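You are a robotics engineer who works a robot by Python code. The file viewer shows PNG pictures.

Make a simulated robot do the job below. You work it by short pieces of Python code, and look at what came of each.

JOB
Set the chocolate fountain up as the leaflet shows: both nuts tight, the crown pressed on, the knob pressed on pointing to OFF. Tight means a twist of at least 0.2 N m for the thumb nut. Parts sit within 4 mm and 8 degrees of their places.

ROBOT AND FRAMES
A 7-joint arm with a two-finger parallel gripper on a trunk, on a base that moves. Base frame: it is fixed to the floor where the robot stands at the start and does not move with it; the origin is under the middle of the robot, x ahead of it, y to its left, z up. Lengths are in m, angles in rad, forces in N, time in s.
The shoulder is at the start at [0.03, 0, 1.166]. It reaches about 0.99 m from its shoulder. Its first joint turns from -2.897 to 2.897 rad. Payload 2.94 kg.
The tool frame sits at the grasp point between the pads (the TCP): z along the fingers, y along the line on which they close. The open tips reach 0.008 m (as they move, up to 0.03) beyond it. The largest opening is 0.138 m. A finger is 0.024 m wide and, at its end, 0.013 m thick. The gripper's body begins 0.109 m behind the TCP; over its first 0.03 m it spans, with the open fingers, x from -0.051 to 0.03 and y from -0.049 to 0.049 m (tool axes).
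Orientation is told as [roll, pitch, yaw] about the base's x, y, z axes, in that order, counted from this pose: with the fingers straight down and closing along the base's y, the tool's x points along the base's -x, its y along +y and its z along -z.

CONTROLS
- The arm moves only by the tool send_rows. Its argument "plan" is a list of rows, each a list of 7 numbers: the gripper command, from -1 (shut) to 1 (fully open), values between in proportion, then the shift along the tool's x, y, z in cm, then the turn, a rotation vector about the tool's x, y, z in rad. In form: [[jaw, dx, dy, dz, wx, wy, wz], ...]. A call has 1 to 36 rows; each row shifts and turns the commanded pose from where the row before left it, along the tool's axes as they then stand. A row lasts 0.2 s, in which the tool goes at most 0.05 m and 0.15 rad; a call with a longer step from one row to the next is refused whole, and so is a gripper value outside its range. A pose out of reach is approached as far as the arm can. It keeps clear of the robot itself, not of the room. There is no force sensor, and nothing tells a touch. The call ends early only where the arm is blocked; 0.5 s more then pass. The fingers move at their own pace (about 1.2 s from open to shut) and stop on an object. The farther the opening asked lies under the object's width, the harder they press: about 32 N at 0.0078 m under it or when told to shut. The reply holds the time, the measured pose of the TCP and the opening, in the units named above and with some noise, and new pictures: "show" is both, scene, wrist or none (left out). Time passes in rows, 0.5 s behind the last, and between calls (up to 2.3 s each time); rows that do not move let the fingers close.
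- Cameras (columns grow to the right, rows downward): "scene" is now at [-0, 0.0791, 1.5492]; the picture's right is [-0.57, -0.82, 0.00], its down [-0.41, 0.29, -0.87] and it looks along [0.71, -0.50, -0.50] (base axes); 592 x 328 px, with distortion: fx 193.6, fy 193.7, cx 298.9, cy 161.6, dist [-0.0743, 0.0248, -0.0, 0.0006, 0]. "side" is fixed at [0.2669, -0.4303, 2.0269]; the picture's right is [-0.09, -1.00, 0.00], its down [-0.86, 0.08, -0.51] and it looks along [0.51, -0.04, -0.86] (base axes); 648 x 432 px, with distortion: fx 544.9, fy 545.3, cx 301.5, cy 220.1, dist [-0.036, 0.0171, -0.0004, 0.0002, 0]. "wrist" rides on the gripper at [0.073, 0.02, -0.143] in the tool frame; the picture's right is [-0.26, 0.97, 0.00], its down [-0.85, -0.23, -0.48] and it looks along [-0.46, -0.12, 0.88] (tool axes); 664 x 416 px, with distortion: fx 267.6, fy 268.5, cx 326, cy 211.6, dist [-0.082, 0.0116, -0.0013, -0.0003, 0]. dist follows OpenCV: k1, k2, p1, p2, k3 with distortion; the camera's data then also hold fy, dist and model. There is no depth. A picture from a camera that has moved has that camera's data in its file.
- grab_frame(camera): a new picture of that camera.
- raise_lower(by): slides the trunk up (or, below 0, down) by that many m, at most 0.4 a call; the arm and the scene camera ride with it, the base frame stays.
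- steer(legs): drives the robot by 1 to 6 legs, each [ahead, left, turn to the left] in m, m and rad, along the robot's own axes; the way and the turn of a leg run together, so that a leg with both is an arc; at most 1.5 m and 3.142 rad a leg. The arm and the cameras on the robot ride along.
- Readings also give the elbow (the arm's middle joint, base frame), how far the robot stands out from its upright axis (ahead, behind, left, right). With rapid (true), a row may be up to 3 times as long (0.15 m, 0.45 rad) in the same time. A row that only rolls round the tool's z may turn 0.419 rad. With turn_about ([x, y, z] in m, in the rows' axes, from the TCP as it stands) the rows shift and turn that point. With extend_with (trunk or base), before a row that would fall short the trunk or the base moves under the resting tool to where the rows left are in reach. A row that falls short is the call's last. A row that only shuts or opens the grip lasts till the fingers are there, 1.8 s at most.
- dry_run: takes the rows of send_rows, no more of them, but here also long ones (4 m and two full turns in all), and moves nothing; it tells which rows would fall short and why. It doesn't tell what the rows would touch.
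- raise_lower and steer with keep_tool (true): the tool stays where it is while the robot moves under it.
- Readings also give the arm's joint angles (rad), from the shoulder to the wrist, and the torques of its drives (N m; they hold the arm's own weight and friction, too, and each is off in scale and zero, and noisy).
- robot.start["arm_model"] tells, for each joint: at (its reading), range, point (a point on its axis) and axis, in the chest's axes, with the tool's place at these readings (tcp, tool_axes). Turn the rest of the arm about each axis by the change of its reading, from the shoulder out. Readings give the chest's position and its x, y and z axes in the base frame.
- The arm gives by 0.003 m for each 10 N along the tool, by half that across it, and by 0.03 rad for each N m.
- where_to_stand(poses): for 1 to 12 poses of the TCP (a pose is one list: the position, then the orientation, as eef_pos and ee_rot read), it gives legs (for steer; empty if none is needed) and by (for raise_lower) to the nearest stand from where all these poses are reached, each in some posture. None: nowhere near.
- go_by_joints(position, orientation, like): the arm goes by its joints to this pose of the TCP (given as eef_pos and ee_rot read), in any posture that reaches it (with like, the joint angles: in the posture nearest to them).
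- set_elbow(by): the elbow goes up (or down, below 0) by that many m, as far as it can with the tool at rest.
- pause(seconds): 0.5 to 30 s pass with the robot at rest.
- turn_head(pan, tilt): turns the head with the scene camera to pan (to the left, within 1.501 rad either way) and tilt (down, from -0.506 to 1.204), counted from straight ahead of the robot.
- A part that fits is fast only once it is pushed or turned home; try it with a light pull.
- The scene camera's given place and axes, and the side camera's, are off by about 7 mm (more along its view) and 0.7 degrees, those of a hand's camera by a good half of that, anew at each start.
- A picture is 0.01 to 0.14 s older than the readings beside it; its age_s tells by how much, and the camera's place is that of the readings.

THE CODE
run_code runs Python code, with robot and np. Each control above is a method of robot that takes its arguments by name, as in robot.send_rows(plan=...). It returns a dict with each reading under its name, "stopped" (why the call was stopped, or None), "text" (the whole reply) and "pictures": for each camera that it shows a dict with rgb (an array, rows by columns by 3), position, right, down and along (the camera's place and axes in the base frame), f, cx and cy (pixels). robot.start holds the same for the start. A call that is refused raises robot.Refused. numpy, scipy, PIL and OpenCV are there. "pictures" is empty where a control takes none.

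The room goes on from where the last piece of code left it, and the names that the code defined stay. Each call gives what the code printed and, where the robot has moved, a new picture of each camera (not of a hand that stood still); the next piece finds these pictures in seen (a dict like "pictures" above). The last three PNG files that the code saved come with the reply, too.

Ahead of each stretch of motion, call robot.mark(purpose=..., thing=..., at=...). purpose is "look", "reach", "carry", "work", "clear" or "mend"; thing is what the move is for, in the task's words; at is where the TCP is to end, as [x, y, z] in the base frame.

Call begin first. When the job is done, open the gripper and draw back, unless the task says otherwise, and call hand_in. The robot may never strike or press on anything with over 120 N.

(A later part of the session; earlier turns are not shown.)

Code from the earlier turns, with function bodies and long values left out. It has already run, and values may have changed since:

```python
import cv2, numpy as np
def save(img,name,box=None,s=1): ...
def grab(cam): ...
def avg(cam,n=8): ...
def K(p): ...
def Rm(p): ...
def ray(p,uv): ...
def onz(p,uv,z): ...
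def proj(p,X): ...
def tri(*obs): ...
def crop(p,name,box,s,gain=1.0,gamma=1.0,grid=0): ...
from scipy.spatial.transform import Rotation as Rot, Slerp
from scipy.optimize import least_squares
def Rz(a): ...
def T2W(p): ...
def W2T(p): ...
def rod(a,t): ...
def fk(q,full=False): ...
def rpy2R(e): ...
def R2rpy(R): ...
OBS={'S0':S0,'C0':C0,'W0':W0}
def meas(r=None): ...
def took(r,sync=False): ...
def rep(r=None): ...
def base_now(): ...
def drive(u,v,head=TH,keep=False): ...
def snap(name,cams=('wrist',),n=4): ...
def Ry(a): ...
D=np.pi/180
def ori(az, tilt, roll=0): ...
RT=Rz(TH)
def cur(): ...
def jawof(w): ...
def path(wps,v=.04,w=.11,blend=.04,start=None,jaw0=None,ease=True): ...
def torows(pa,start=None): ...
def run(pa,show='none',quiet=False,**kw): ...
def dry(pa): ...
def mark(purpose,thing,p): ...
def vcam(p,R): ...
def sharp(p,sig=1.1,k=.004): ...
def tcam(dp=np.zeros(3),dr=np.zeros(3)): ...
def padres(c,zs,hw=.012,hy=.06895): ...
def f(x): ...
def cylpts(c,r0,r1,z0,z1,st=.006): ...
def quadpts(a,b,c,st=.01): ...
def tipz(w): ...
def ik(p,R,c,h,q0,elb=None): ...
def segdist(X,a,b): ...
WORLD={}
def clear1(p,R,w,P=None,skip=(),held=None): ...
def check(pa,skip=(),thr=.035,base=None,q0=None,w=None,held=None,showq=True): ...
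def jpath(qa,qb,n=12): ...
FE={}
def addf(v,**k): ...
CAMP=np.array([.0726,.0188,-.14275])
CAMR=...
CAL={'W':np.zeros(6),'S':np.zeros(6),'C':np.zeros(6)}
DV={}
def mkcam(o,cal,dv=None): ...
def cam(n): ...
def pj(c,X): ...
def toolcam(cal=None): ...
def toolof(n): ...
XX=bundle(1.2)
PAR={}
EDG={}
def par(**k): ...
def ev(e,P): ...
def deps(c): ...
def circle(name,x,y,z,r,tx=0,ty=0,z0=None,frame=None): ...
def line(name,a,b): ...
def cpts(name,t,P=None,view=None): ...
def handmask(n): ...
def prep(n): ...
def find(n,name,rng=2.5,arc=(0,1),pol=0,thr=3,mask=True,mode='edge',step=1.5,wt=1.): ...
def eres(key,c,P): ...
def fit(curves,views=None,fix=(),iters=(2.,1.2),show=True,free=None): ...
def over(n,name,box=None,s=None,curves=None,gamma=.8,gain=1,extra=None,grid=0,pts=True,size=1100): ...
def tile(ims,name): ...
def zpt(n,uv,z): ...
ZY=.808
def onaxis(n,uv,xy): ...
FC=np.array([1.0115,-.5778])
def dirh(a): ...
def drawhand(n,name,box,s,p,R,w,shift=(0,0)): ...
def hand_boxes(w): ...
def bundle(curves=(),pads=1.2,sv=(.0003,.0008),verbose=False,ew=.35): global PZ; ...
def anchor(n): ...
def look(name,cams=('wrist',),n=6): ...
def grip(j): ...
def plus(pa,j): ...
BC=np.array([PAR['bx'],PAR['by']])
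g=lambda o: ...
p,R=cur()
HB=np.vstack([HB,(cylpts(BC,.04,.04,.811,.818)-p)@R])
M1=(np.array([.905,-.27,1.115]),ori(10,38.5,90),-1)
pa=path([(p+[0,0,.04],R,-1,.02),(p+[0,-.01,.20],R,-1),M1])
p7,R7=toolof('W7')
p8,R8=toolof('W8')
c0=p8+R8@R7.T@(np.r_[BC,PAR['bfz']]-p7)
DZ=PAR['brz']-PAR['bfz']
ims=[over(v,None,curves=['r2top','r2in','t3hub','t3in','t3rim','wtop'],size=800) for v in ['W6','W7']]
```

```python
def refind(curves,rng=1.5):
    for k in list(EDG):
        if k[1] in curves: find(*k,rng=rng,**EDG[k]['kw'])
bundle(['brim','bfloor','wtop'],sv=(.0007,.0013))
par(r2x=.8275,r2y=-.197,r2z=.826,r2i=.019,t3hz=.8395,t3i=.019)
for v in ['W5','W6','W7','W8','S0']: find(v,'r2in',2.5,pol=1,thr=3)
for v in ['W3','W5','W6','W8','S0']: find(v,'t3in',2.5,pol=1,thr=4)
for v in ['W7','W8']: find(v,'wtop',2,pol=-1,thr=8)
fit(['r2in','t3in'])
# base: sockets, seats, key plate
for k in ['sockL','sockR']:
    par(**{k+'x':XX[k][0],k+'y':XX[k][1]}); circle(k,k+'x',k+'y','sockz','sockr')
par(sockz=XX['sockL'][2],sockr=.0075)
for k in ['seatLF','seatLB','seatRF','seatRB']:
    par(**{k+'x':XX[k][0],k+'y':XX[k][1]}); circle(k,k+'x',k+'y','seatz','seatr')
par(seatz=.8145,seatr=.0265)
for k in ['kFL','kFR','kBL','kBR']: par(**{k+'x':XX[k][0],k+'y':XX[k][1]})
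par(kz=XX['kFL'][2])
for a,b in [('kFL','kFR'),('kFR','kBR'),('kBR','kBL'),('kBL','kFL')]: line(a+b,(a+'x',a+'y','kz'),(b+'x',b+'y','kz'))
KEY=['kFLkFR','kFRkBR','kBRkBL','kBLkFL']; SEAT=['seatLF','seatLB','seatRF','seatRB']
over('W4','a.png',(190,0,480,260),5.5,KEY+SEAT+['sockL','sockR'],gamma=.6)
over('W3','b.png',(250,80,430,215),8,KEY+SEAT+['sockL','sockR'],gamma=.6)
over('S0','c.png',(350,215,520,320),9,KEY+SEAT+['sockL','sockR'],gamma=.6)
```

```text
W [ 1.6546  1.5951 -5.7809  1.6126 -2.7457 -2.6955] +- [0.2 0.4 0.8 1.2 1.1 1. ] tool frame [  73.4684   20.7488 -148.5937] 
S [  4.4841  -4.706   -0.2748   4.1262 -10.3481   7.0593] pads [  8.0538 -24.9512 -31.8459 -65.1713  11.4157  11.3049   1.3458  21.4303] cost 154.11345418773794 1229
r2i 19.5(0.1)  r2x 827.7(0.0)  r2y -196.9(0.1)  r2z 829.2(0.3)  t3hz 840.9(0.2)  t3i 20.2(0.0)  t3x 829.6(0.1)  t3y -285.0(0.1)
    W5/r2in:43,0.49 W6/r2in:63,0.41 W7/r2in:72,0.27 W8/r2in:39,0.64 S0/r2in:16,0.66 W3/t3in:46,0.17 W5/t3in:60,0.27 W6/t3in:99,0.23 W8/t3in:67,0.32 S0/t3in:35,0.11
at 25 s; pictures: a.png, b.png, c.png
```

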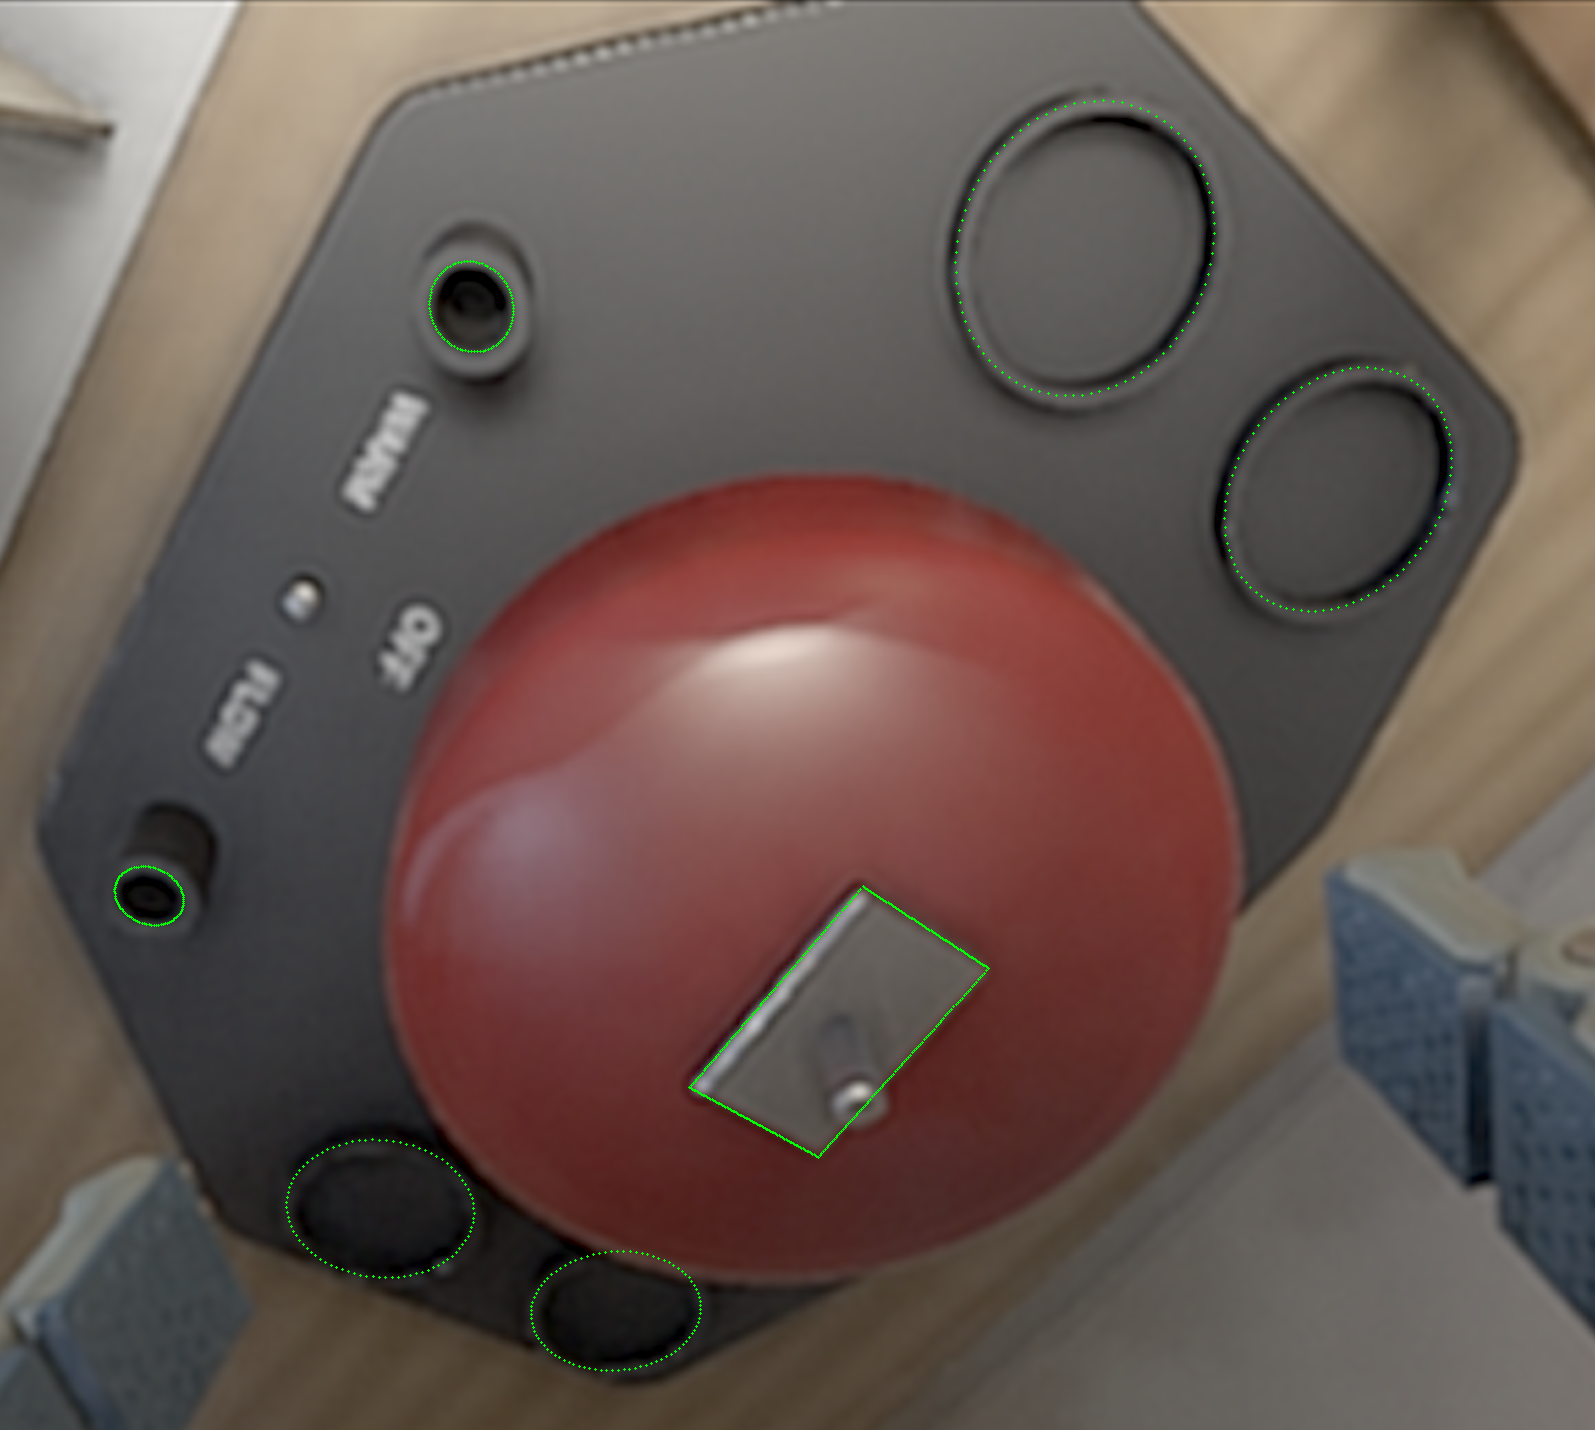

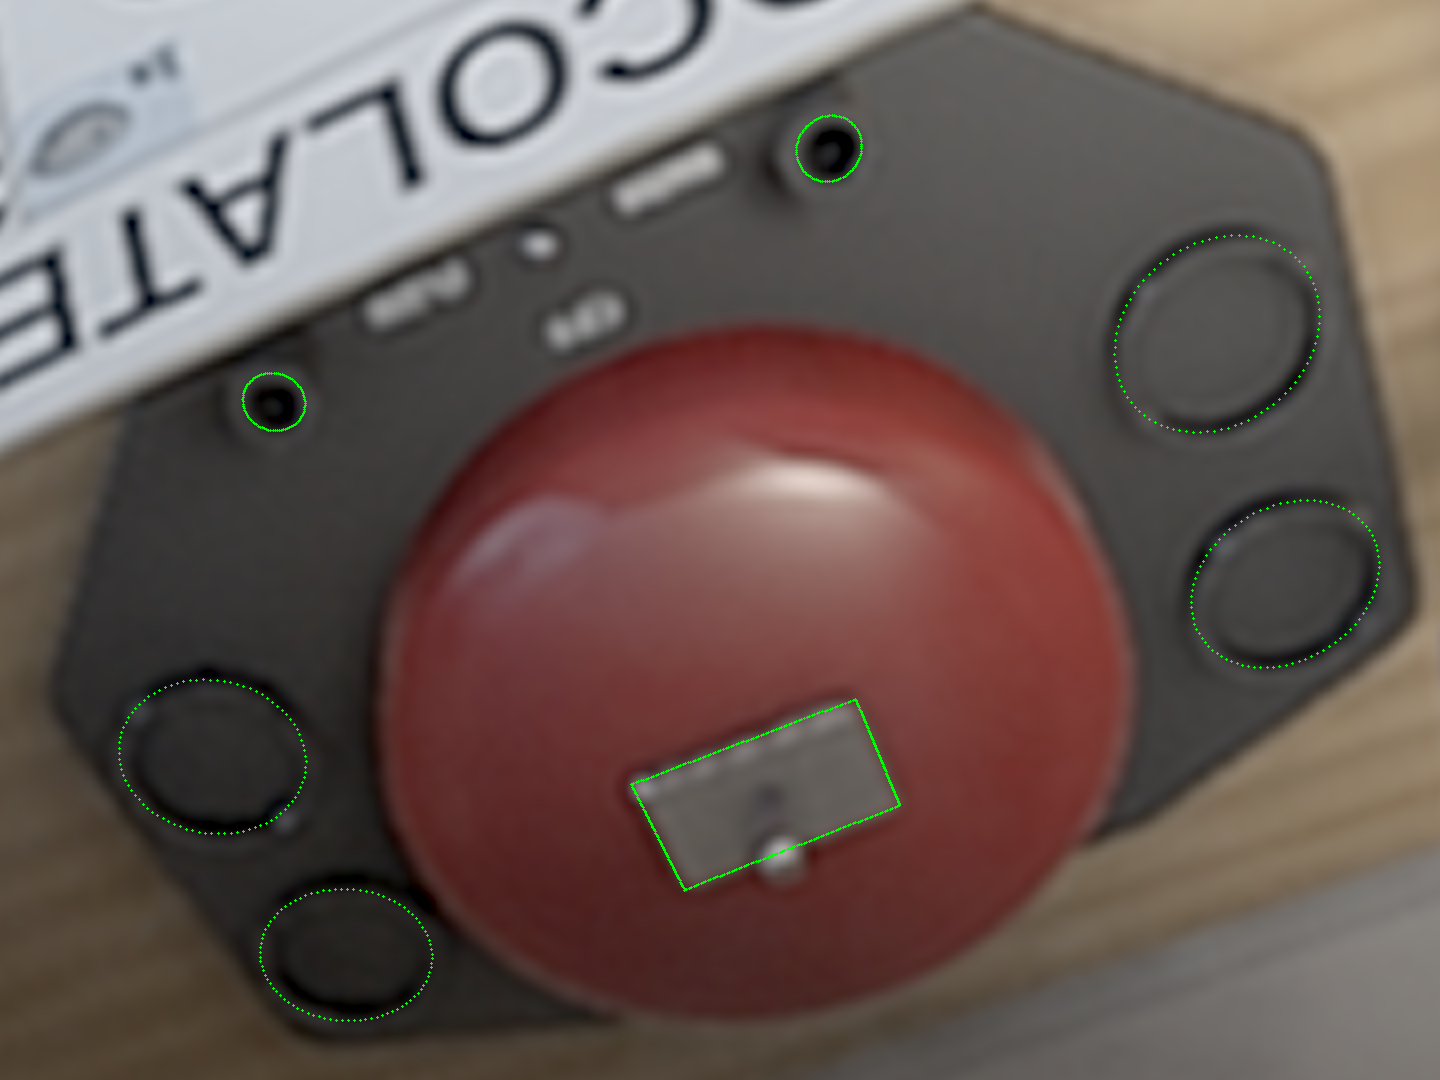

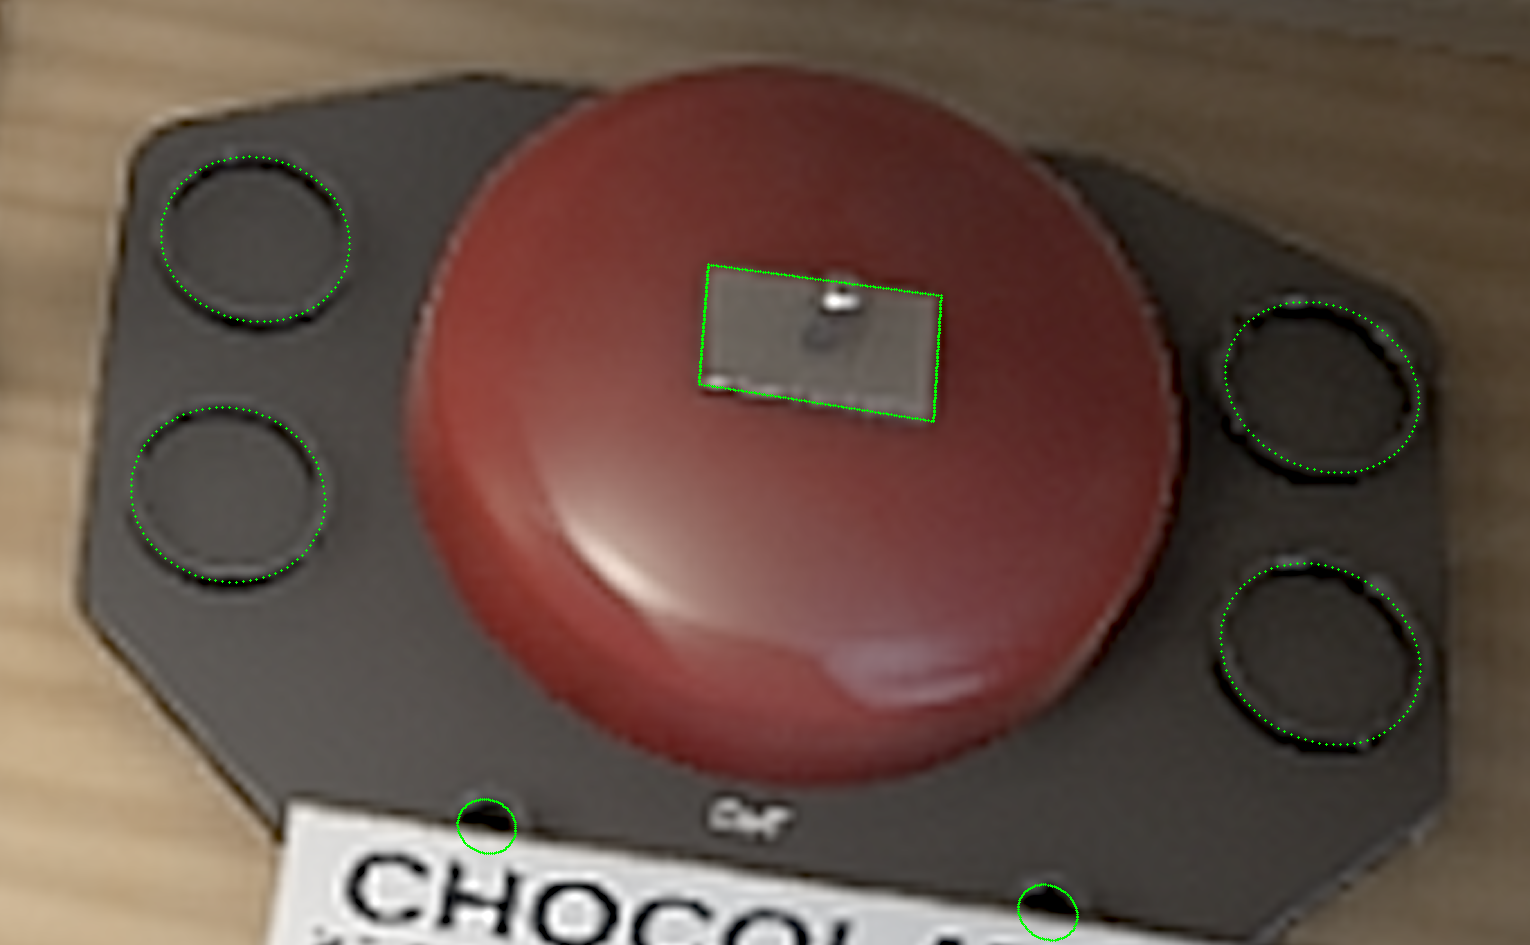

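```python
class E:
    def __init__(s,f,*d): s.f=f; s.d=d
def ev(e,P): return P[e] if isinstance(e,str) else e.f(P) if isinstance(e,E) else (sum(ev(x,P) for x in e) if isinstance(e,list) else e)
def deps(c):
    o=set()
    def g(e):
        if isinstance(e,str): o.add(e)
        elif isinstance(e,E): g(e.d)
        elif isinstance(e,(list,tuple)):
            for x in e: g(x)
    g(c['a']); return o
def loc(o,a,b,sa=1,sb=1):
    """x,y of a point (a,b) in the frame o (params o+x,o+y,o+a)"""
    dd=(o+'x',o+'y',o+'a',a,b)
    return (E(lambda P:P[o+'x']+sa*ev(a,P)*np.cos(P[o+'a'])-sb*ev(b,P)*np.sin(P[o+'a']),*dd),E(lambda P:P[o+'y']+sa*ev(a,P)*np.sin(P[o+'a'])+sb*ev(b,P)*np.cos(P[o+'a']),*dd))
def locp(o,a,b,z,sa=1,sb=1): return np.array([ev(e,PAR) for e in (*loc(o,a,b,sa,sb),z)])
par(fx=1.0107,fy=-.5764,fa=-.012,ka=.0185,kb=.0305,sa=.0403,sb=.1475,soa=.135,sob=.072,sockr=.0065)
for k,(a,b) in dict(seatLF=(-1,1),seatLB=(1,1),seatRF=(-1,-1),seatRB=(1,-1)).items(): circle(k,*loc('f','sa','sb',a,b),'seatz','seatr')
for k,b in dict(sockL=1,sockR=-1).items(): circle(k,*loc('f','soa','sob',-1,b),'sockz','sockr')
kk=dict(kFL=(-1,1),kFR=(-1,-1),kBL=(1,1),kBR=(1,-1))
for a,b in [('kFL','kFR'),('kFR','kBR'),('kBR','kBL'),('kBL','kFL')]: line(a+b,(*loc('f','ka','kb',*kk[a]),'kz'),(*loc('f','ka','kb',*kk[b]),'kz'))
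for v in ['W3','W4','S0']:
    for k in KEY: find(v,k,1.5,arc=(.12,.88) if k!='kBRkBL' else ((.08,.3),(.7,.92)),thr=2,wt=.6 if k=='kFLkFR' else 1)
for v in ['W3','W4']:
    for k in ['sockL','sockR']: find(v,k,1.5,pol=1,thr=1)
for k in KEY: find('W8',k,1.5,arc=(.15,.85),thr=2,mask=False,wt=.6)
for v in ['W3','W4','S0']:
    for k in SEAT: find(v,k,1.2,pol=1,thr=.15,mode='ridge',wt=.7)
BASEC=KEY+SEAT+['sockL','sockR']
fit(BASEC,iters=(1.2,1.))
# flange of the tube
par(ux=.8335,uy=-.066,ua=0.,ufa=.022,ufb=.0715,ufz=.816,uhb=.058,uhr=.0045)
for nme,a,b in [('flF',(-1,-1),(-1,1)),('flB',(1,-1),(1,1)),('flE',(-1,-1),(1,-1))]: line(nme,(*loc('u','ufa','ufb',*a),'ufz'),(*loc('u','ufa','ufb',*b),'ufz'))
circle('flR',*loc('u',0,'uhb',1,-1),'ufz','uhr'); circle('flL',*loc('u',0,'uhb',1,1),'ufz','uhr')
for v in ['W5','W6','W7','W8']:
    find(v,'flF',2,arc=(.03,.33),thr=5); find(v,'flB',2,arc=(.03,.2),thr=5); find(v,'flE',2,arc=(.1,.9),thr=5); find(v,'flR',1.5,pol=1,thr=5)
find('S0','flR',1.2,pol=1,thr=3); find('S0','flL',1.2,pol=1,thr=3)
FLC=['flF','flB','flE','flR','flL']
fit(FLC)
ALLC=['brim','bfloor','wtop','t3in','r2in']+BASEC+FLC
for i in range(2):
    bundle(ALLC,sv=(.0007,.0013),verbose=i==1); refind(ALLC,1.2)
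for v in sorted(DV):
    o=OBS[v]; c=mkcam(o,np.zeros(6)); Rc=c['R']@CAMR.T; pc=c['position']-Rc@CAMP; p,R=toolof(v); pr,Rr=W2T(o['tool'][0]),RT.T@o['tool'][1]
    print(v,'fit-cam',((p-pc)*1e3).round(1),(Rot.from_matrix(R@Rc.T).as_rotvec()*1e3).round(1),' fit-read',((p-pr)*1e3).round(1),(Rot.from_matrix(R@Rr.T).as_rotvec()*1e3).round(1))
```

```text
fa -12.9(0.6)  fx 1011.2(0.3)  fy -576.0(0.2)  ka 18.5(0.2)  kb 29.7(0.1)  kz 875.0(0.4)  sa 39.9(0.1)  sb 146.9(0.2)  seatr 26.2(0.1)  seatz 819.9(0.5)  soa 134.6(0.3)  sob 71.8(0.2)  sockr 7.0(0.1)  sockz 837.5(0.6)
    W3/kFLkFR:14,0.14 W3/kFRkBR:8,0.27 W3/kBRkBL:16,0.16 W3/kBLkFL:8,0.05 W4/kFLkFR:23,0.06 W4/kFRkBR:13,0.04 W4/kBRkBL:15,0.23 W4/kBLkFL:14,0.16 S0/kFLkFR:12,0.13 S0/kFRkBR:8,0.15 S0/kBRkBL:16,0.15 S0/kBLkFL:8,0.27 W3/sockL:16,0.36 W3/sockR:14,0.42 W4/sockL:31,0.24 W4/sockR:22,0.18 W8/kFLkFR:11,0.24 W8/kFRkBR:7,0.36 W8/kBRkBL:11,0.19 W8/kBLkFL:8,0.57 W3/seatLF:52,0.36 W3/seatLB:46,0.46 W3/seatRF:44,0.26 W3/seatRB:39,0.25 W4/seatLF:105,0.12 W4/seatLB:89,0.14 W4/seatRF:56,0.33 W4/seatRB:48,0.23 S0/seatLF:42,0.11 S0/seatLB:40,0.26 S0/seatRF:43,0.18 S0/seatRB:40,0.18
ua -0.9(1.7)  ufa 21.6(0.1)  ufb 70.9(0.4)  ufz 816.2(0.4)  uhb 58.1(0.4)  uhr 4.0(0.0)  ux 834.0(0.1)  uy -65.6(0.4)
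    W5/flF:18,0.25 W5/flB:12,0.46 W5/flE:18,0.20 W5/flR:13,0.28 W6/flF:42,0.07 W6/flB:21,0.07 W6/flE:36,0.06 W6/flR:25,0.07 W7/flF:58,0.07 W7/flB:28,0.09 W7/flE:51,0.05 W7/flR:34,0.13 W8/flF:27,0.30 W8/flB:14,0.61 W8/flE:20,0.10 W8/flR:15,0.40 S0/flR:8,0.25 S0/flL:8,0.28
W [ 1.6786  1.8065 -6.0401  2.2933 -3.0099 -2.9191] +- [0.2 0.3 0.8 1.1 1.  1. ] tool frame [  73.4018   20.7555 -148.9223] 
S [  4.1196  -4.7572  -0.6432   3.9785 -10.0986   6.4135] pads [  7.9713 -25.1794 -32.0847 -65.4452  11.4194  11.2996   1.3697  21.4329] cost 232.49797233379527 3317
W [ 1.6222  1.7767 -6.0503  2.1331 -2.7096 -2.878 ] +- [0.2 0.3 0.8 1.1 1.  1. ] tool frame [  73.4465   20.7092 -148.9171] 
S [  4.2637  -4.7356  -0.647    4.0533 -10.2248   6.4489] pads [  7.9758 -25.1647 -32.0688 -65.4351  11.4208  11.3045   1.3797  21.4365] cost 225.18880918414865 3357
W0 [-0.1 -0.1 -0.4  0.9  0.8 -0.6]
W1 [ 0.4  0.1 -0.1  0.3 -0.4  0.3]
W2 [ 0.7 -0.1 -0.5 -0.2  0.6  0.4]
W3 [-0.3 -1.   1.4 -2.6  0.1 -0. ]
W4 [-0.5  0.9 -0.8  1.1  0.7  0. ]
W5 [-0.2  0.2  1.1 -1.4 -1.  -0.7]
W6 [ 0.9  0.1  0.2  0.7 -1.3  0.7]
W7 [-0.2 -0.4 -0.5 -0.   0.3 -0.2]
W8 [-0.8  0.3 -0.4  0.2  0.9 -1.3]
bfr 79.5  bfz 824.1  brr 111.9  brz 859.9  bx 1014.0  by -62.0  fa -13.4  fx 1011.1  fy -576.1  ka 18.5  kb 29.8  kz 875.2  r2i 20.1  r2x 828.4  r2y -197.1  r2z 829.0  sa 40.0  sb 147.1  seatr 26.2  seatz 820.2  soa 134.8  sob 71.9  sockr 7.0  sockz 837.9  t3hz 840.8  t3i 20.1  t3x 829.6  t3y -285.1  ua -0.4  ufa 21.6  ufb 71.0  ufz 816.0  uhb 58.1  uhr 4.0  ux 833.9  uy -65.7  wr 18.7  wx 883.1  wy -204.0  wz 825.7
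    W5/brim:114,0.35 W5/bfloor:120,0.14 S0/brim:120,0.16 S0/bfloor:119,0.09 W3/brim:88,0.22 W3/bfloor:87,0.20 W6/brim:80,0.45 W6/bfloor:96,0.19 W3/wtop:48,0.15 W5/wtop:53,0.11 W6/wtop:74,0.09 S0/wtop:31,0.12 W5/r2in:48,0.15 W6/r2in:72,0.12 W7/r2in:79,0.16 W8/r2in:43,0.25 S0/r2in:15,0.17 W3/t3in:46,0.13 W5/t3in:59,0.11 W6/t3in:107,0.30 W8/t3in:66,0.12 S0/t3in:35,0.10 W7/wtop:120,0.13 W8/wtop:60,0.06 W3/kFLkFR:14,0.30 W3/kFRkBR:8,0.24 W3/kBRkBL:16,0.03 W3/kBLkFL:8,0.07 W4/kFLkFR:23,0.06 W4/kFRkBR:13,0.08 W4/kBRkBL:15,0.12 W4/kBLkFL:14,0.17 S0/kFLkFR:12,0.12 S0/kFRkBR:8,0.16 S0/kBRkBL:16,0.12 S0/kBLkFL:8,0.28 W3/sockL:16,0.36 W3/sockR:14,0.46 W4/sockL:31,0.24 W4/sockR:22,0.18 W8/kFLkFR:11,0.40 W8/kFRkBR:8,0.30 W8/kBRkBL:11,0.06 W8/kBLkFL:8,0.56 W3/seatLF:52,0.25 W3/seatLB:46,0.25 W3/seatRF:44,0.19 W3/seatRB:39,0.16 W4/seatLF:105,0.12 W4/seatLB:89,0.16 W4/seatRF:57,0.34 W4/seatRB:49,0.26 S0/seatLF:42,0.12 S0/seatLB:40,0.18 S0/seatRF:43,0.25 S0/seatRB:41,0.13 W5/flF:18,0.05 W5/flB:12,0.21 W5/flE:18,0.11 W5/flR:13,0.38 W6/flF:42,0.03 W6/flB:21,0.07 W6/flE:36,0.04 W6/flR:25,0.06 W7/flF:57,0.07 W7/flB:28,0.04 W7/flE:51,0.04 W7/flR:34,0.15 W8/flF:27,0.11 W8/flB:14,0.20 W8/flE:20,0.19 W8/flR:15,0.34 S0/flR:8,0.23 S0/flL:8,0.28
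white [ 0.8826 -0.2037  0.8257] {}
nut2 [ 0.9518 -0.1975  0.827 ] {}
bhole [ 1.0146 -0.0611  0.8216] {}
studN [ 0.9535 -0.0629  0.8563] {'W3': [1.0, -0.4]}
studF [ 1.0699 -0.0636  0.8563] {'W6': [-0.3, 0.8]}
auger [ 0.9711 -0.3191  1.0304] {}
lTL [ 0.779  -0.4342  1.0645] {'W3': [0.2, 2.7]}
sockL [ 0.8771 -0.5022  0.8364] {}
sockR [ 0.8748 -0.6463  0.8364] {'W5': [-0.1, 1.1]}
kshaft [ 0.8757 -0.5742  0.8165] {}
seatLF [ 0.9732 -0.4287  0.8127] {}
seatLB [ 1.0539 -0.4293  0.8127] {}
seatRF [ 0.9693 -0.7239  0.8127] {'W3': [-0.0, 0.8]}
seatRB [ 1.0511 -0.7264  0.8127] {'W3': [0.1, 1.2], 'W4': [0.0, -1.1]}
kFL [ 0.994  -0.5454  0.8742] {'W8': [0.8, 0.8]}
kFR [ 0.9922 -0.6068  0.8743] {'W3': [-0.3, 0.8]}
kBL [ 1.0303 -0.5464  0.8742] {}
kBR [ 1.0301 -0.6083  0.8743] {'W8': [-0.9, -1.0]}
spin [ 1.0107 -0.5761  0.9013] {}
OFF [ 0.9008 -0.5736  0.8111] {}
WARM [ 0.877  -0.5399  0.8111] {}
FLOW [ 0.8759 -0.6072  0.8111] {}
t3 [ 0.8297 -0.2848  0.839 ] {}
flR [ 0.834  -0.1235  0.8149] {}
seal [1.0291 0.0859 0.8184] {}
t2 [ 1.0764 -0.2666  0.8386] {}
trayFR [ 0.7675 -0.3435  0.8101] {}
foot [ 0.8194 -0.4346  0.7985] {'W5': [0.1, -1.0]}
lBL [ 0.6271 -0.4325  0.8029] {'W0': [-1.3, 0.1]}
lTR [ 0.7709 -0.8535  1.0645] {'W2': [0.5, -1.1]}
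tabFL [0.5542 0.351  0.7951] {}
lBR [ 0.6208 -0.8508  0.803 ] {'W1': [1.0, 0.0]}
flc1 [ 0.8121 -0.1368  0.8149] {'W8': [1.8, -0.3]}
flc2 [ 0.8563 -0.1367  0.8149] {}
W0 fit-cam [-0.2 -0.  -0.5] [ 0.9  0.8 -0.6]  fit-read [ 0.2  0.1 -0.1] [ 0.3 -0.1  1.4]
W1 fit-cam [ 0.4  0.2 -0.1] [ 0.3 -0.4  0.3]  fit-read [-0.1  0.  -0.5] [ 0.6  0.5 -0.1]
W2 fit-cam [ 0.6 -0.  -0.6] [-0.2  0.6  0.4]  fit-read [ 0.8  0.5 -1.7] [-1.3  0.9 -1.1]
W3 fit-cam [-0.3 -1.3  1.5] [-2.6  0.1 -0. ]  fit-read [-0.9 -1.6  1.1] [-1.2 -0.6  0.2]
W4 fit-cam [-0.6  1.  -0.9] [1.1 0.7 0. ]  fit-read [-0.9 -0.1 -0.4] [ 1.6  0.6 -1.6]
W5 fit-cam [-0.1 -0.   1.2] [-1.4 -1.  -0.7]  fit-read [0.4 0.3 2.2] [-1.4 -1.9 -0.1]
W6 fit-cam [1.1 0.2 0.3] [ 0.7 -1.3  0.7]  fit-read [ 1.5 -1.1 -0.1] [ 0.6 -0.2  2.1]
W7 fit-cam [-0.2 -0.4 -0.5] [-0.   0.3 -0.2]  fit-read [-0.8  0.4 -0.1] [-2.1  1.1 -0.6]
W8 fit-cam [-1.   0.3 -0.5] [ 0.2  0.9 -1.3]  fit-read [-0.9 -2.   1.2] [-0.3 -0.9 -1.1]
at 25 s; pictures: none, as the robot has not moved
```

```python
FC=np.array([PAR['fx'],PAR['fy']]); BC=np.array([PAR['bx'],PAR['by']])
DZ=PAR['brz']-PAR['bfz']
circle('hrim','hx','hy',['hz',DZ],PAR['brr'],'htx','hty','hz'); circle('hfloor','hx','hy','hz',PAR['bfr'],'htx','hty','hz')
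refind(['hrim','hfloor'],2)
fit(['hrim','hfloor'],views=['S8']); fit(['hrim','hfloor'],views=['W8'])
def plane_pt(n,uv,p0,nrm):
    c=cam(n); d=ray(c,uv)[0]; return c['position']+d*((p0-c['position'])@nrm)/(d@nrm)
Rb=Rot.from_rotvec([PAR['htx'],PAR['hty'],0]).as_matrix(); hb=np.array([PAR['hx'],PAR['hy'],PAR['hz']])
ang=lambda d:np.degrees(np.arctan2(d[1],d[0]))
for v,a,b,h in [('W8',(380,108.7),(449.5,170.8),.032),('W8',(357,110.3),(429,167.8),.009),('S8',(287.3,203.8),(325.2,171.2),.009),('S8',(287.5,195.8),(326,162.3),.032)]:
    A,B=[plane_pt(v,u,hb+h*Rb[:,2],Rb[:,2]) for u in (a,b)]; print(v,ang(B-A),np.linalg.norm(B-A),((A+B)/2-hb-h*Rb[:,2])*1e3)
for v in ['W5','W6','S0','W3']:
    A,B=[zpt(v,FE[k][v],.8563) for k in ('studN','studF')]; print(v,ang(B-A),np.linalg.norm(B-A))
p7,R7=toolof('W7'); p8,R8=toolof('W8'); print('hand turned',Rot.from_matrix(R8@R7.T).as_rotvec()/D)
par(h7x=BC[0],h7y=BC[1],h7z=PAR['bfz'],h7tx=(0,.1),h7ty=(0,.1))
circle('h7rim','h7x','h7y',['h7z',DZ],PAR['brr'],'h7tx','h7ty','h7z'); circle('h7floor','h7x','h7y','h7z',PAR['bfr'],'h7tx','h7ty','h7z')
find('W7','h7rim',3,thr=1.5); find('W7','h7floor',3,thr=1.,arc=(-.2,.32)); fit(['h7rim','h7floor'])
print(R7.T@(np.array([PAR['h7x'],PAR['h7y'],PAR['h7z']])-p7),R8.T@(hb-p8))
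```

```text
htx -1.5(3.5)  hty 23.7(4.6)  hx 1010.5(1.0)  hy -254.2(0.2)  hz 1080.5(1.4)
    S8/hrim:119,0.16 S8/hfloor:83,0.09
htx -1.1(1.7)  hty 15.6(1.5)  hx 1012.3(0.3)  hy -254.0(0.1)  hz 1078.3(0.2)
    W8/hrim:67,0.21 W8/hfloor:113,0.14
W8 -34.69193501507683 0.11728661364781004 [-0.7673 -0.3433  0.0124]
W8 -34.58707747522308 0.11724131870512211 [-0.5502  0.0408  0.0085]
S8 -34.93098729915734 0.11496431467094435 [-6.5464 -0.8547  0.1031]
S8 -34.32946018311479 0.11641194633567915 [-1.3708 -1.2145  0.0227]
W5 -0.49544951772902107 0.11678639722123146
W6 -0.10121242231656935 0.1160454613844239
S0 -0.4634339971864338 0.11576688933330331
W3 0.3410473910892563 0.11730543385022327
hand turned [ -0.0416   0.3656 -34.7479]
h7tx -1.5(1.8)  h7ty -1.7(1.7)  h7x 1014.5(0.3)  h7y -61.0(0.3)  h7z 823.1(0.3)
    W7/h7rim:66,0.18 W7/h7floor:113,0.17
[-0.0008  0.0632  0.0964] [-0.0005  0.0624  0.0964]
at 25 s; pictures: none, as the robot has not moved
```

```python
def rel(n,po,Ro):
    p,R=toolof(n); return R.T@(po-p),R.T@Ro
def hand_for(inh,po,Ro):
    R=Ro@inh[1].T; return np.array(po)-R@inh[0],R
IB=rel('W8',hb,Rot.from_rotvec([-.001,.017,0]).as_matrix()@Rz(-34.65*D))
anchor('W8')
ROB=Rz(PAR['fa']-np.pi/2)
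P1=hand_for(IB,np.r_[FC,.932],ROB); P2=hand_for(IB,np.r_[FC,.88],ROB); print(P1[0],P2[0])
LF=np.array([XX['lBL'],XX['lTL'],XX['lTR'],XX['lBR']])
WORLD['leaflet']=np.vstack([quadpts(LF[0],LF[1],LF[3]),quadpts(LF[0],XX['foot'],LF[3]),quadpts((.70,-.50,.92),(.80,-.50,.80),(.70,-.79,.92))])
pa=path([(P1[0]+[0,.01,.145],P1[1],-1),(P1[0]+[0,0,.05],P1[1],-1),(*P1,-1,.02)]); q=check(pa,held=HB,thr=.04); print(dry(pa))
check(path([(*P2,-1)],start=P1),q0=q,thr=.04)
mark('carry','bowl',P2[0])
r=run(pa)
```

```text
[ 0.9354 -0.4973  0.9671] [ 0.9354 -0.4973  0.9151]
rows 16 ik err 0.0000 reach 0.583 q [-0.22  0.92 -0.63  1.48  0.14  0.3   2.19] {'leaflet': (32, 'body', 15), 'auger': (34, 'held', 2)}
every row is in reach
rows 4 ik err 0.0001 reach 0.572 q [-0.21  1.02 -0.61  1.47  0.16  0.22  2.22] {'leaflet': (21, 'wrist', 3), 'base': (35, 'tip', 3)}
t 28.5 stopped None tcp(T) [ 0.9357 -0.4955  0.967 ] err mm [ 0.4  1.7 -0.1] rad [-0.001 -0.006  0.004] w 0.002 
  q [-0.23, 0.927, -0.635, 1.484, 0.168, 0.29, 2.176] tau [0.61, -22.66, -6.61, -8.65, -0.42, -2.03, -0.04] chest [ 0.2238 -0.2714  1.166 ] elbow [ 0.5548 -0.2219  1.3569]
at 28 s; pictures: scene, wrist, side
```

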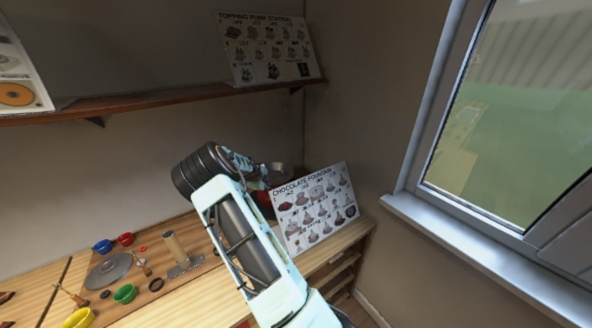

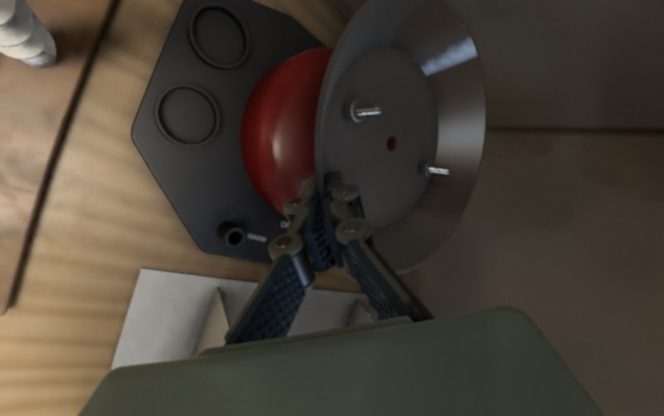

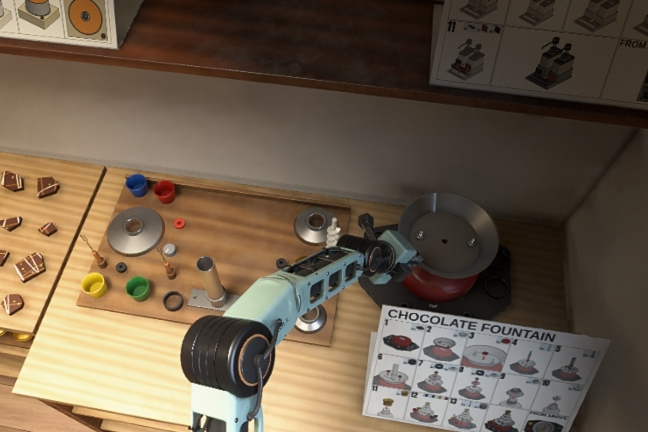

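```python
look('9',('wrist','side'),n=10)
p,R=toolof('W9'); hb=p+R@IB[0]; Rb=R@IB[1]; tl=np.cross([0,0,1],Rb[:,2]); print(hb,tl)
par(hx=hb[0],hy=hb[1],hz=hb[2],htx=(tl[0],.1),hty=(tl[1],.1))
over('W9','a.png',(60,0,520,340),3.6,['hrim','hfloor']+BASEC,gamma=.55,extra=[np.array([XX[k] for k in ['kshaft','OFF','WARM','FLOW','foot','lTL']])],grid=10)
over('S9','b.png',(340,180,530,330),7,['hrim','hfloor']+BASEC,gamma=.6,grid=10)
```

```text
W9 tool [ 0.9357 -0.4959  0.9673] tool-cmd [0.3 1.4 0.2] [-1.5 -5.2  4. ]
[ 1.0119 -0.5745  0.9327] [-0.0015 -0.0052  0.    ]
at 28 s; pictures: a.png, b.png
```

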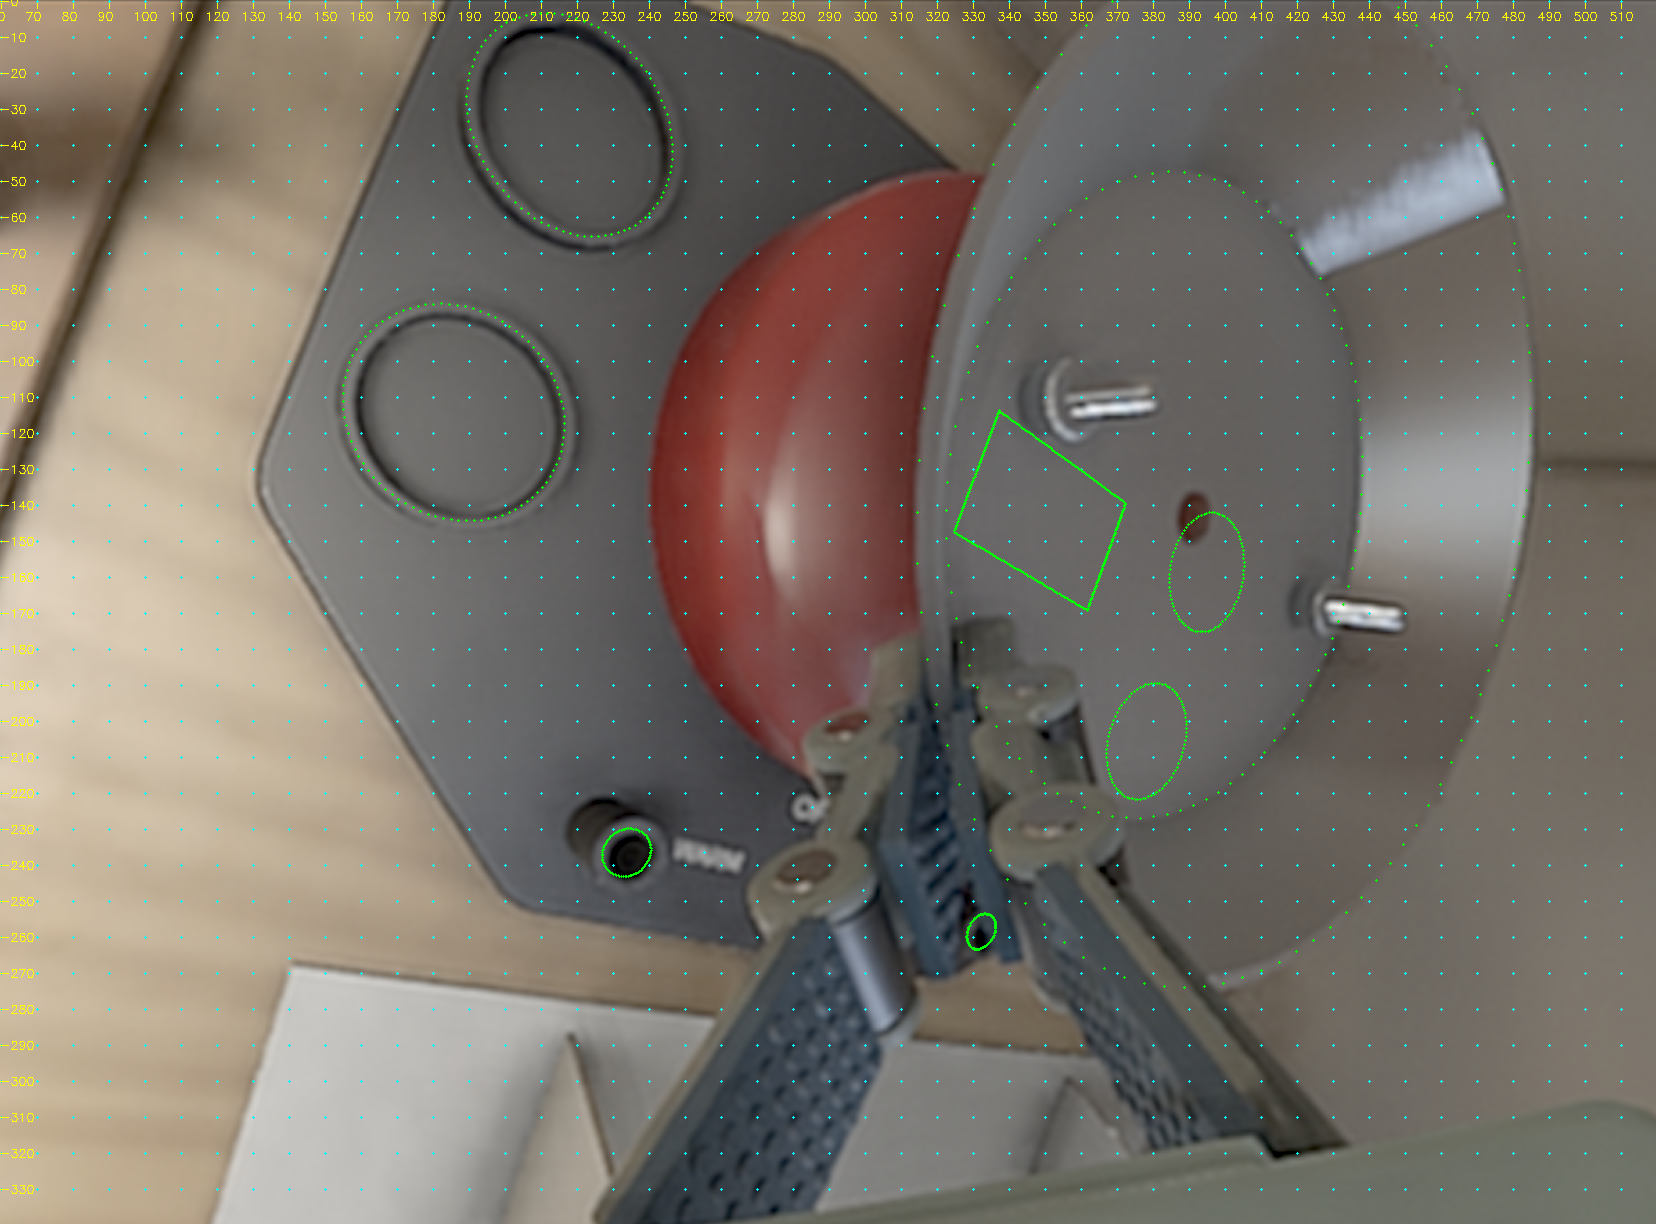

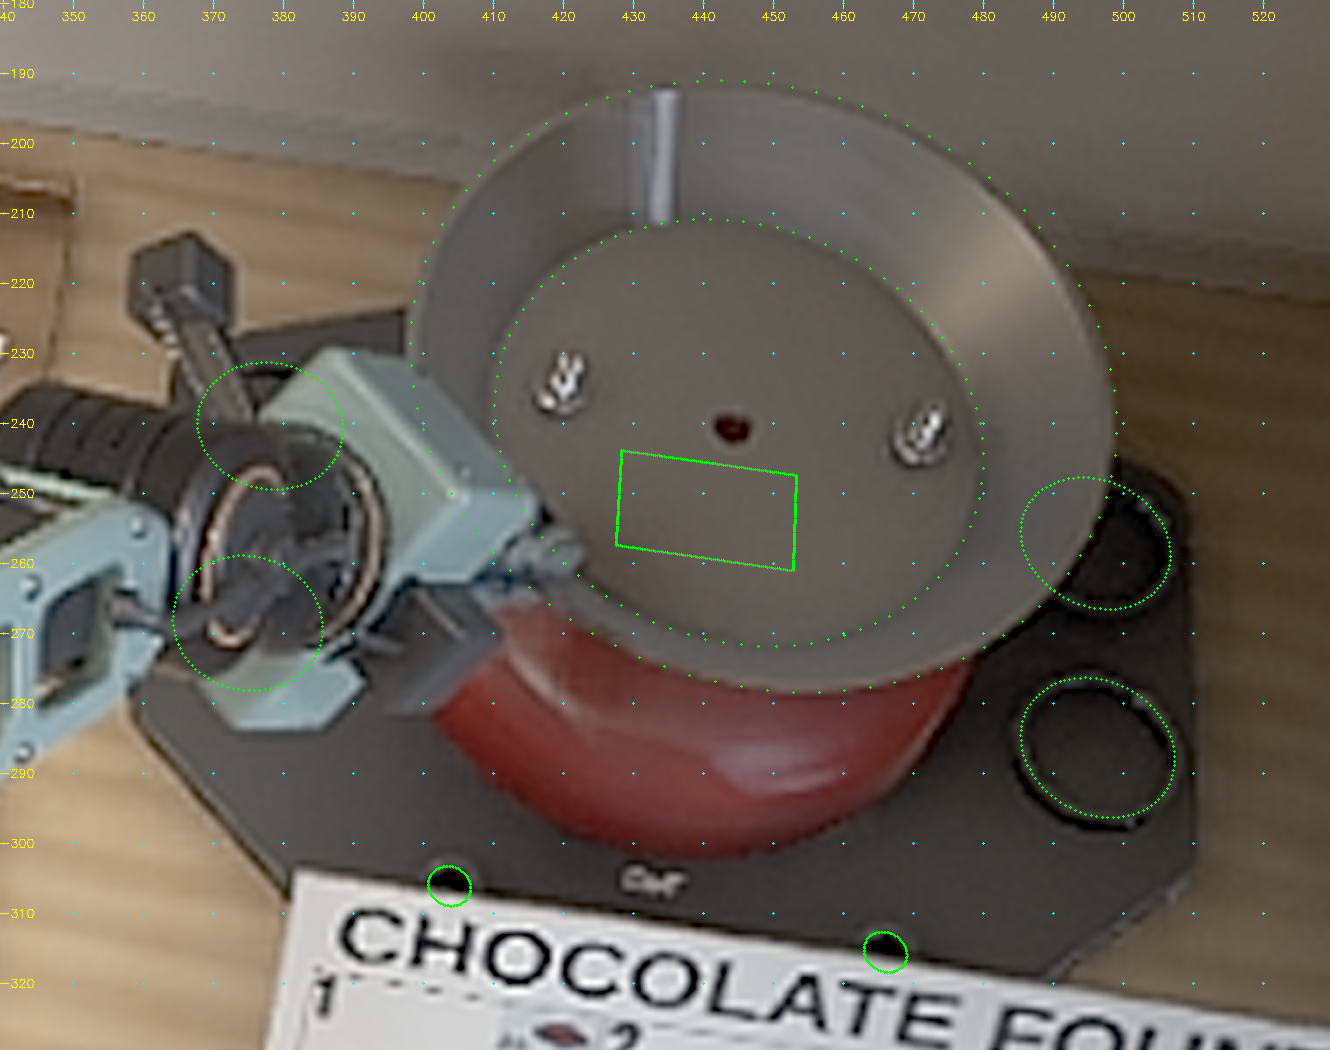

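```python
def locate(v,curves=(),feats=None,sv=(.0007,.0013),iters=(1.5,1.0),show=True):
    keys=[(v,k) for k in curves if (v,k) in EDG]; o=OBS[v]; feats=feats or {}
    rob=lambda e:np.sign(e)*np.sqrt(4*np.log1p(e*e/4))
    for it in list(iters)+[None]:
        def f(x):
            c=mkcam(o,CAL[v[0]],x); r=[x/np.repeat(sv,3)]
            for k in keys:
                if len(EDG[k]['d']): r.append(rob(eres(k,c,PAR)/.25)*.35*EDG[k]['kw']['wt']*min(1,np.sqrt(40/len(EDG[k]['d']))))
            for k,uv in feats.items(): r.append(rob((pj(c,XX[k])-uv)/.5))
            return np.concatenate(r)
        s=least_squares(f,DV.get(v,np.zeros(6)),x_scale=1e-3); DV[v]=s.x
        if it:
            for k in keys: find(*k,rng=it,**EDG[k]['kw'])
    if show: print(v,'dv',(s.x*1e3).round(1),' '.join('%s:%d,%.2f'%(k[1],len(EDG[k]['d']),np.median(np.abs(eres(k,cam(v),PAR))) if len(EDG[k]['d']) else 0) for k in keys))
for k in ['seatLF','seatLB']: find('W9',k,2,pol=1,thr=.15,mode='ridge',wt=.7)
find('W9','sockL',1.5,pol=1,thr=.7)
locate('W9',BASEC,{'WARM':(256.3,236.8)})
find('W9','hrim',2,thr=1.); find('W9','hfloor',2,thr=.5,arc=(-.35,.05))
find('S9','hrim',2,thr=1.,arc=(-.55,.2)); find('S9','hfloor',2,thr=.7,arc=(-.55,.3))
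fit(['hrim','hfloor'],views=['S9']); fit(['hrim','hfloor'],views=['W9']); 
p,R=toolof('W9'); print('pred',p+R@IB[0],np.cross([0,0,1],(R@IB[1])[:,2]),ang((R@IB[1])[:,0]),'axis',FC)
fit(['hrim','hfloor'],views=['W9','S9'])
hb=np.array([PAR['hx'],PAR['hy'],PAR['hz']])
for v,a,b,h in [('W9',(380,110.7),(449,171),.032),('S9',(419.5,237),(470.3,244.3),.009),('S9',(421,231),(472.8,238.2),.032)]:
    A,B=[zpt(v,u,hb[2]+h) for u in (a,b)]; print(v,ang(B-A),np.linalg.norm(B-A),((A+B)/2-hb)*1e3)
```

```text
W9 dv [ 0.4  0.9 -0.7  1.  -0.4  0.3] seatLF:120,0.15 seatLB:118,0.16 sockL:27,0.19
htx 17.3(6.5)  hty 2.3(5.1)  hx 1016.8(1.5)  hy -575.0(0.6)  hz 922.3(2.4)
    S9/hrim:120,0.32 S9/hfloor:112,0.49
htx 0.9(2.2)  hty -4.9(2.2)  hx 1013.4(0.4)  hy -575.2(0.4)  hz 930.9(0.4)
    W9/hrim:55,0.34 W9/hfloor:114,0.19
pred [ 1.0124 -0.5733  0.9319] [-0.0005 -0.0055  0.    ] -90.5227952902015 axis [ 1.0111 -0.5761]
htx 10.9(1.2)  hty -0.1(1.4)  hx 1011.6(0.2)  hy -572.8(0.2)  hz 933.3(0.2)
    W9/hrim:54,0.42 W9/hfloor:115,0.23 S9/hrim:111,0.19 S9/hfloor:113,0.21
W9 -90.19678047440374 0.11489724813176616 [-1.7028  1.9124 32.    ]
S9 -90.9583005372137 0.11478721374157709 [-6.0469  0.5176  9.    ]
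S9 -90.70711907457745 0.11527151213907 [-3.298   1.0028 32.    ]
at 28 s; pictures: none, as the robot has not moved
```

```python
anchor('W9')
P2=hand_for(IB,np.r_[FC+[.0002,-.0003],.917],ROB); P3=hand_for(IB,np.r_[FC+[.0002,-.0003],.894],ROB)
pa=path([(*P2,-1,.01),(*P3,-1,.007)]); print(len(pa))
r=run(pa)
look('10',('wrist','side'),n=8)
p,R=toolof('W10'); hb=p+R@IB[0]; Rb=R@IB[1]; tl=np.cross([0,0,1],Rb[:,2]); print(hb,tl)
par(hx=hb[0],hy=hb[1],hz=hb[2],htx=(tl[0],.1),hty=(tl[1],.1))
over('W10','a.png',(300,20,500,240),6,['hrim','hfloor'],gamma=.55,extra=[np.r_[FC,.9013]],grid=10)
over('S10','b.png',(380,190,520,310),8,['hrim','hfloor'],gamma=.6,extra=[np.r_[FC,.9013]],grid=10)
```

```text
7
t 30.3 stopped None tcp(T) [ 0.9372 -0.4986  0.9277] err mm [ 1.6 -1.  -1.4] rad [-0.003  0.001 -0.005] w 0.002 
  q [-0.222, 1.005, -0.628, 1.466, 0.192, 0.25, 2.194] tau [0.37, -23.38, -7.03, -8.17, -0.24, -2.07, -0.01] chest [ 0.2238 -0.2714  1.166 ] elbow [ 0.5682 -0.22    1.3352]
W10 tool [ 0.936  -0.4999  0.9292] tool-cmd [ 0.5 -2.4  0.1] [-4.4  3.3 -3.1]
[ 1.0114 -0.5792  0.8942] [-0.0044  0.0033  0.    ]
at 30 s; pictures: scene, wrist, side, a.png, b.png
```

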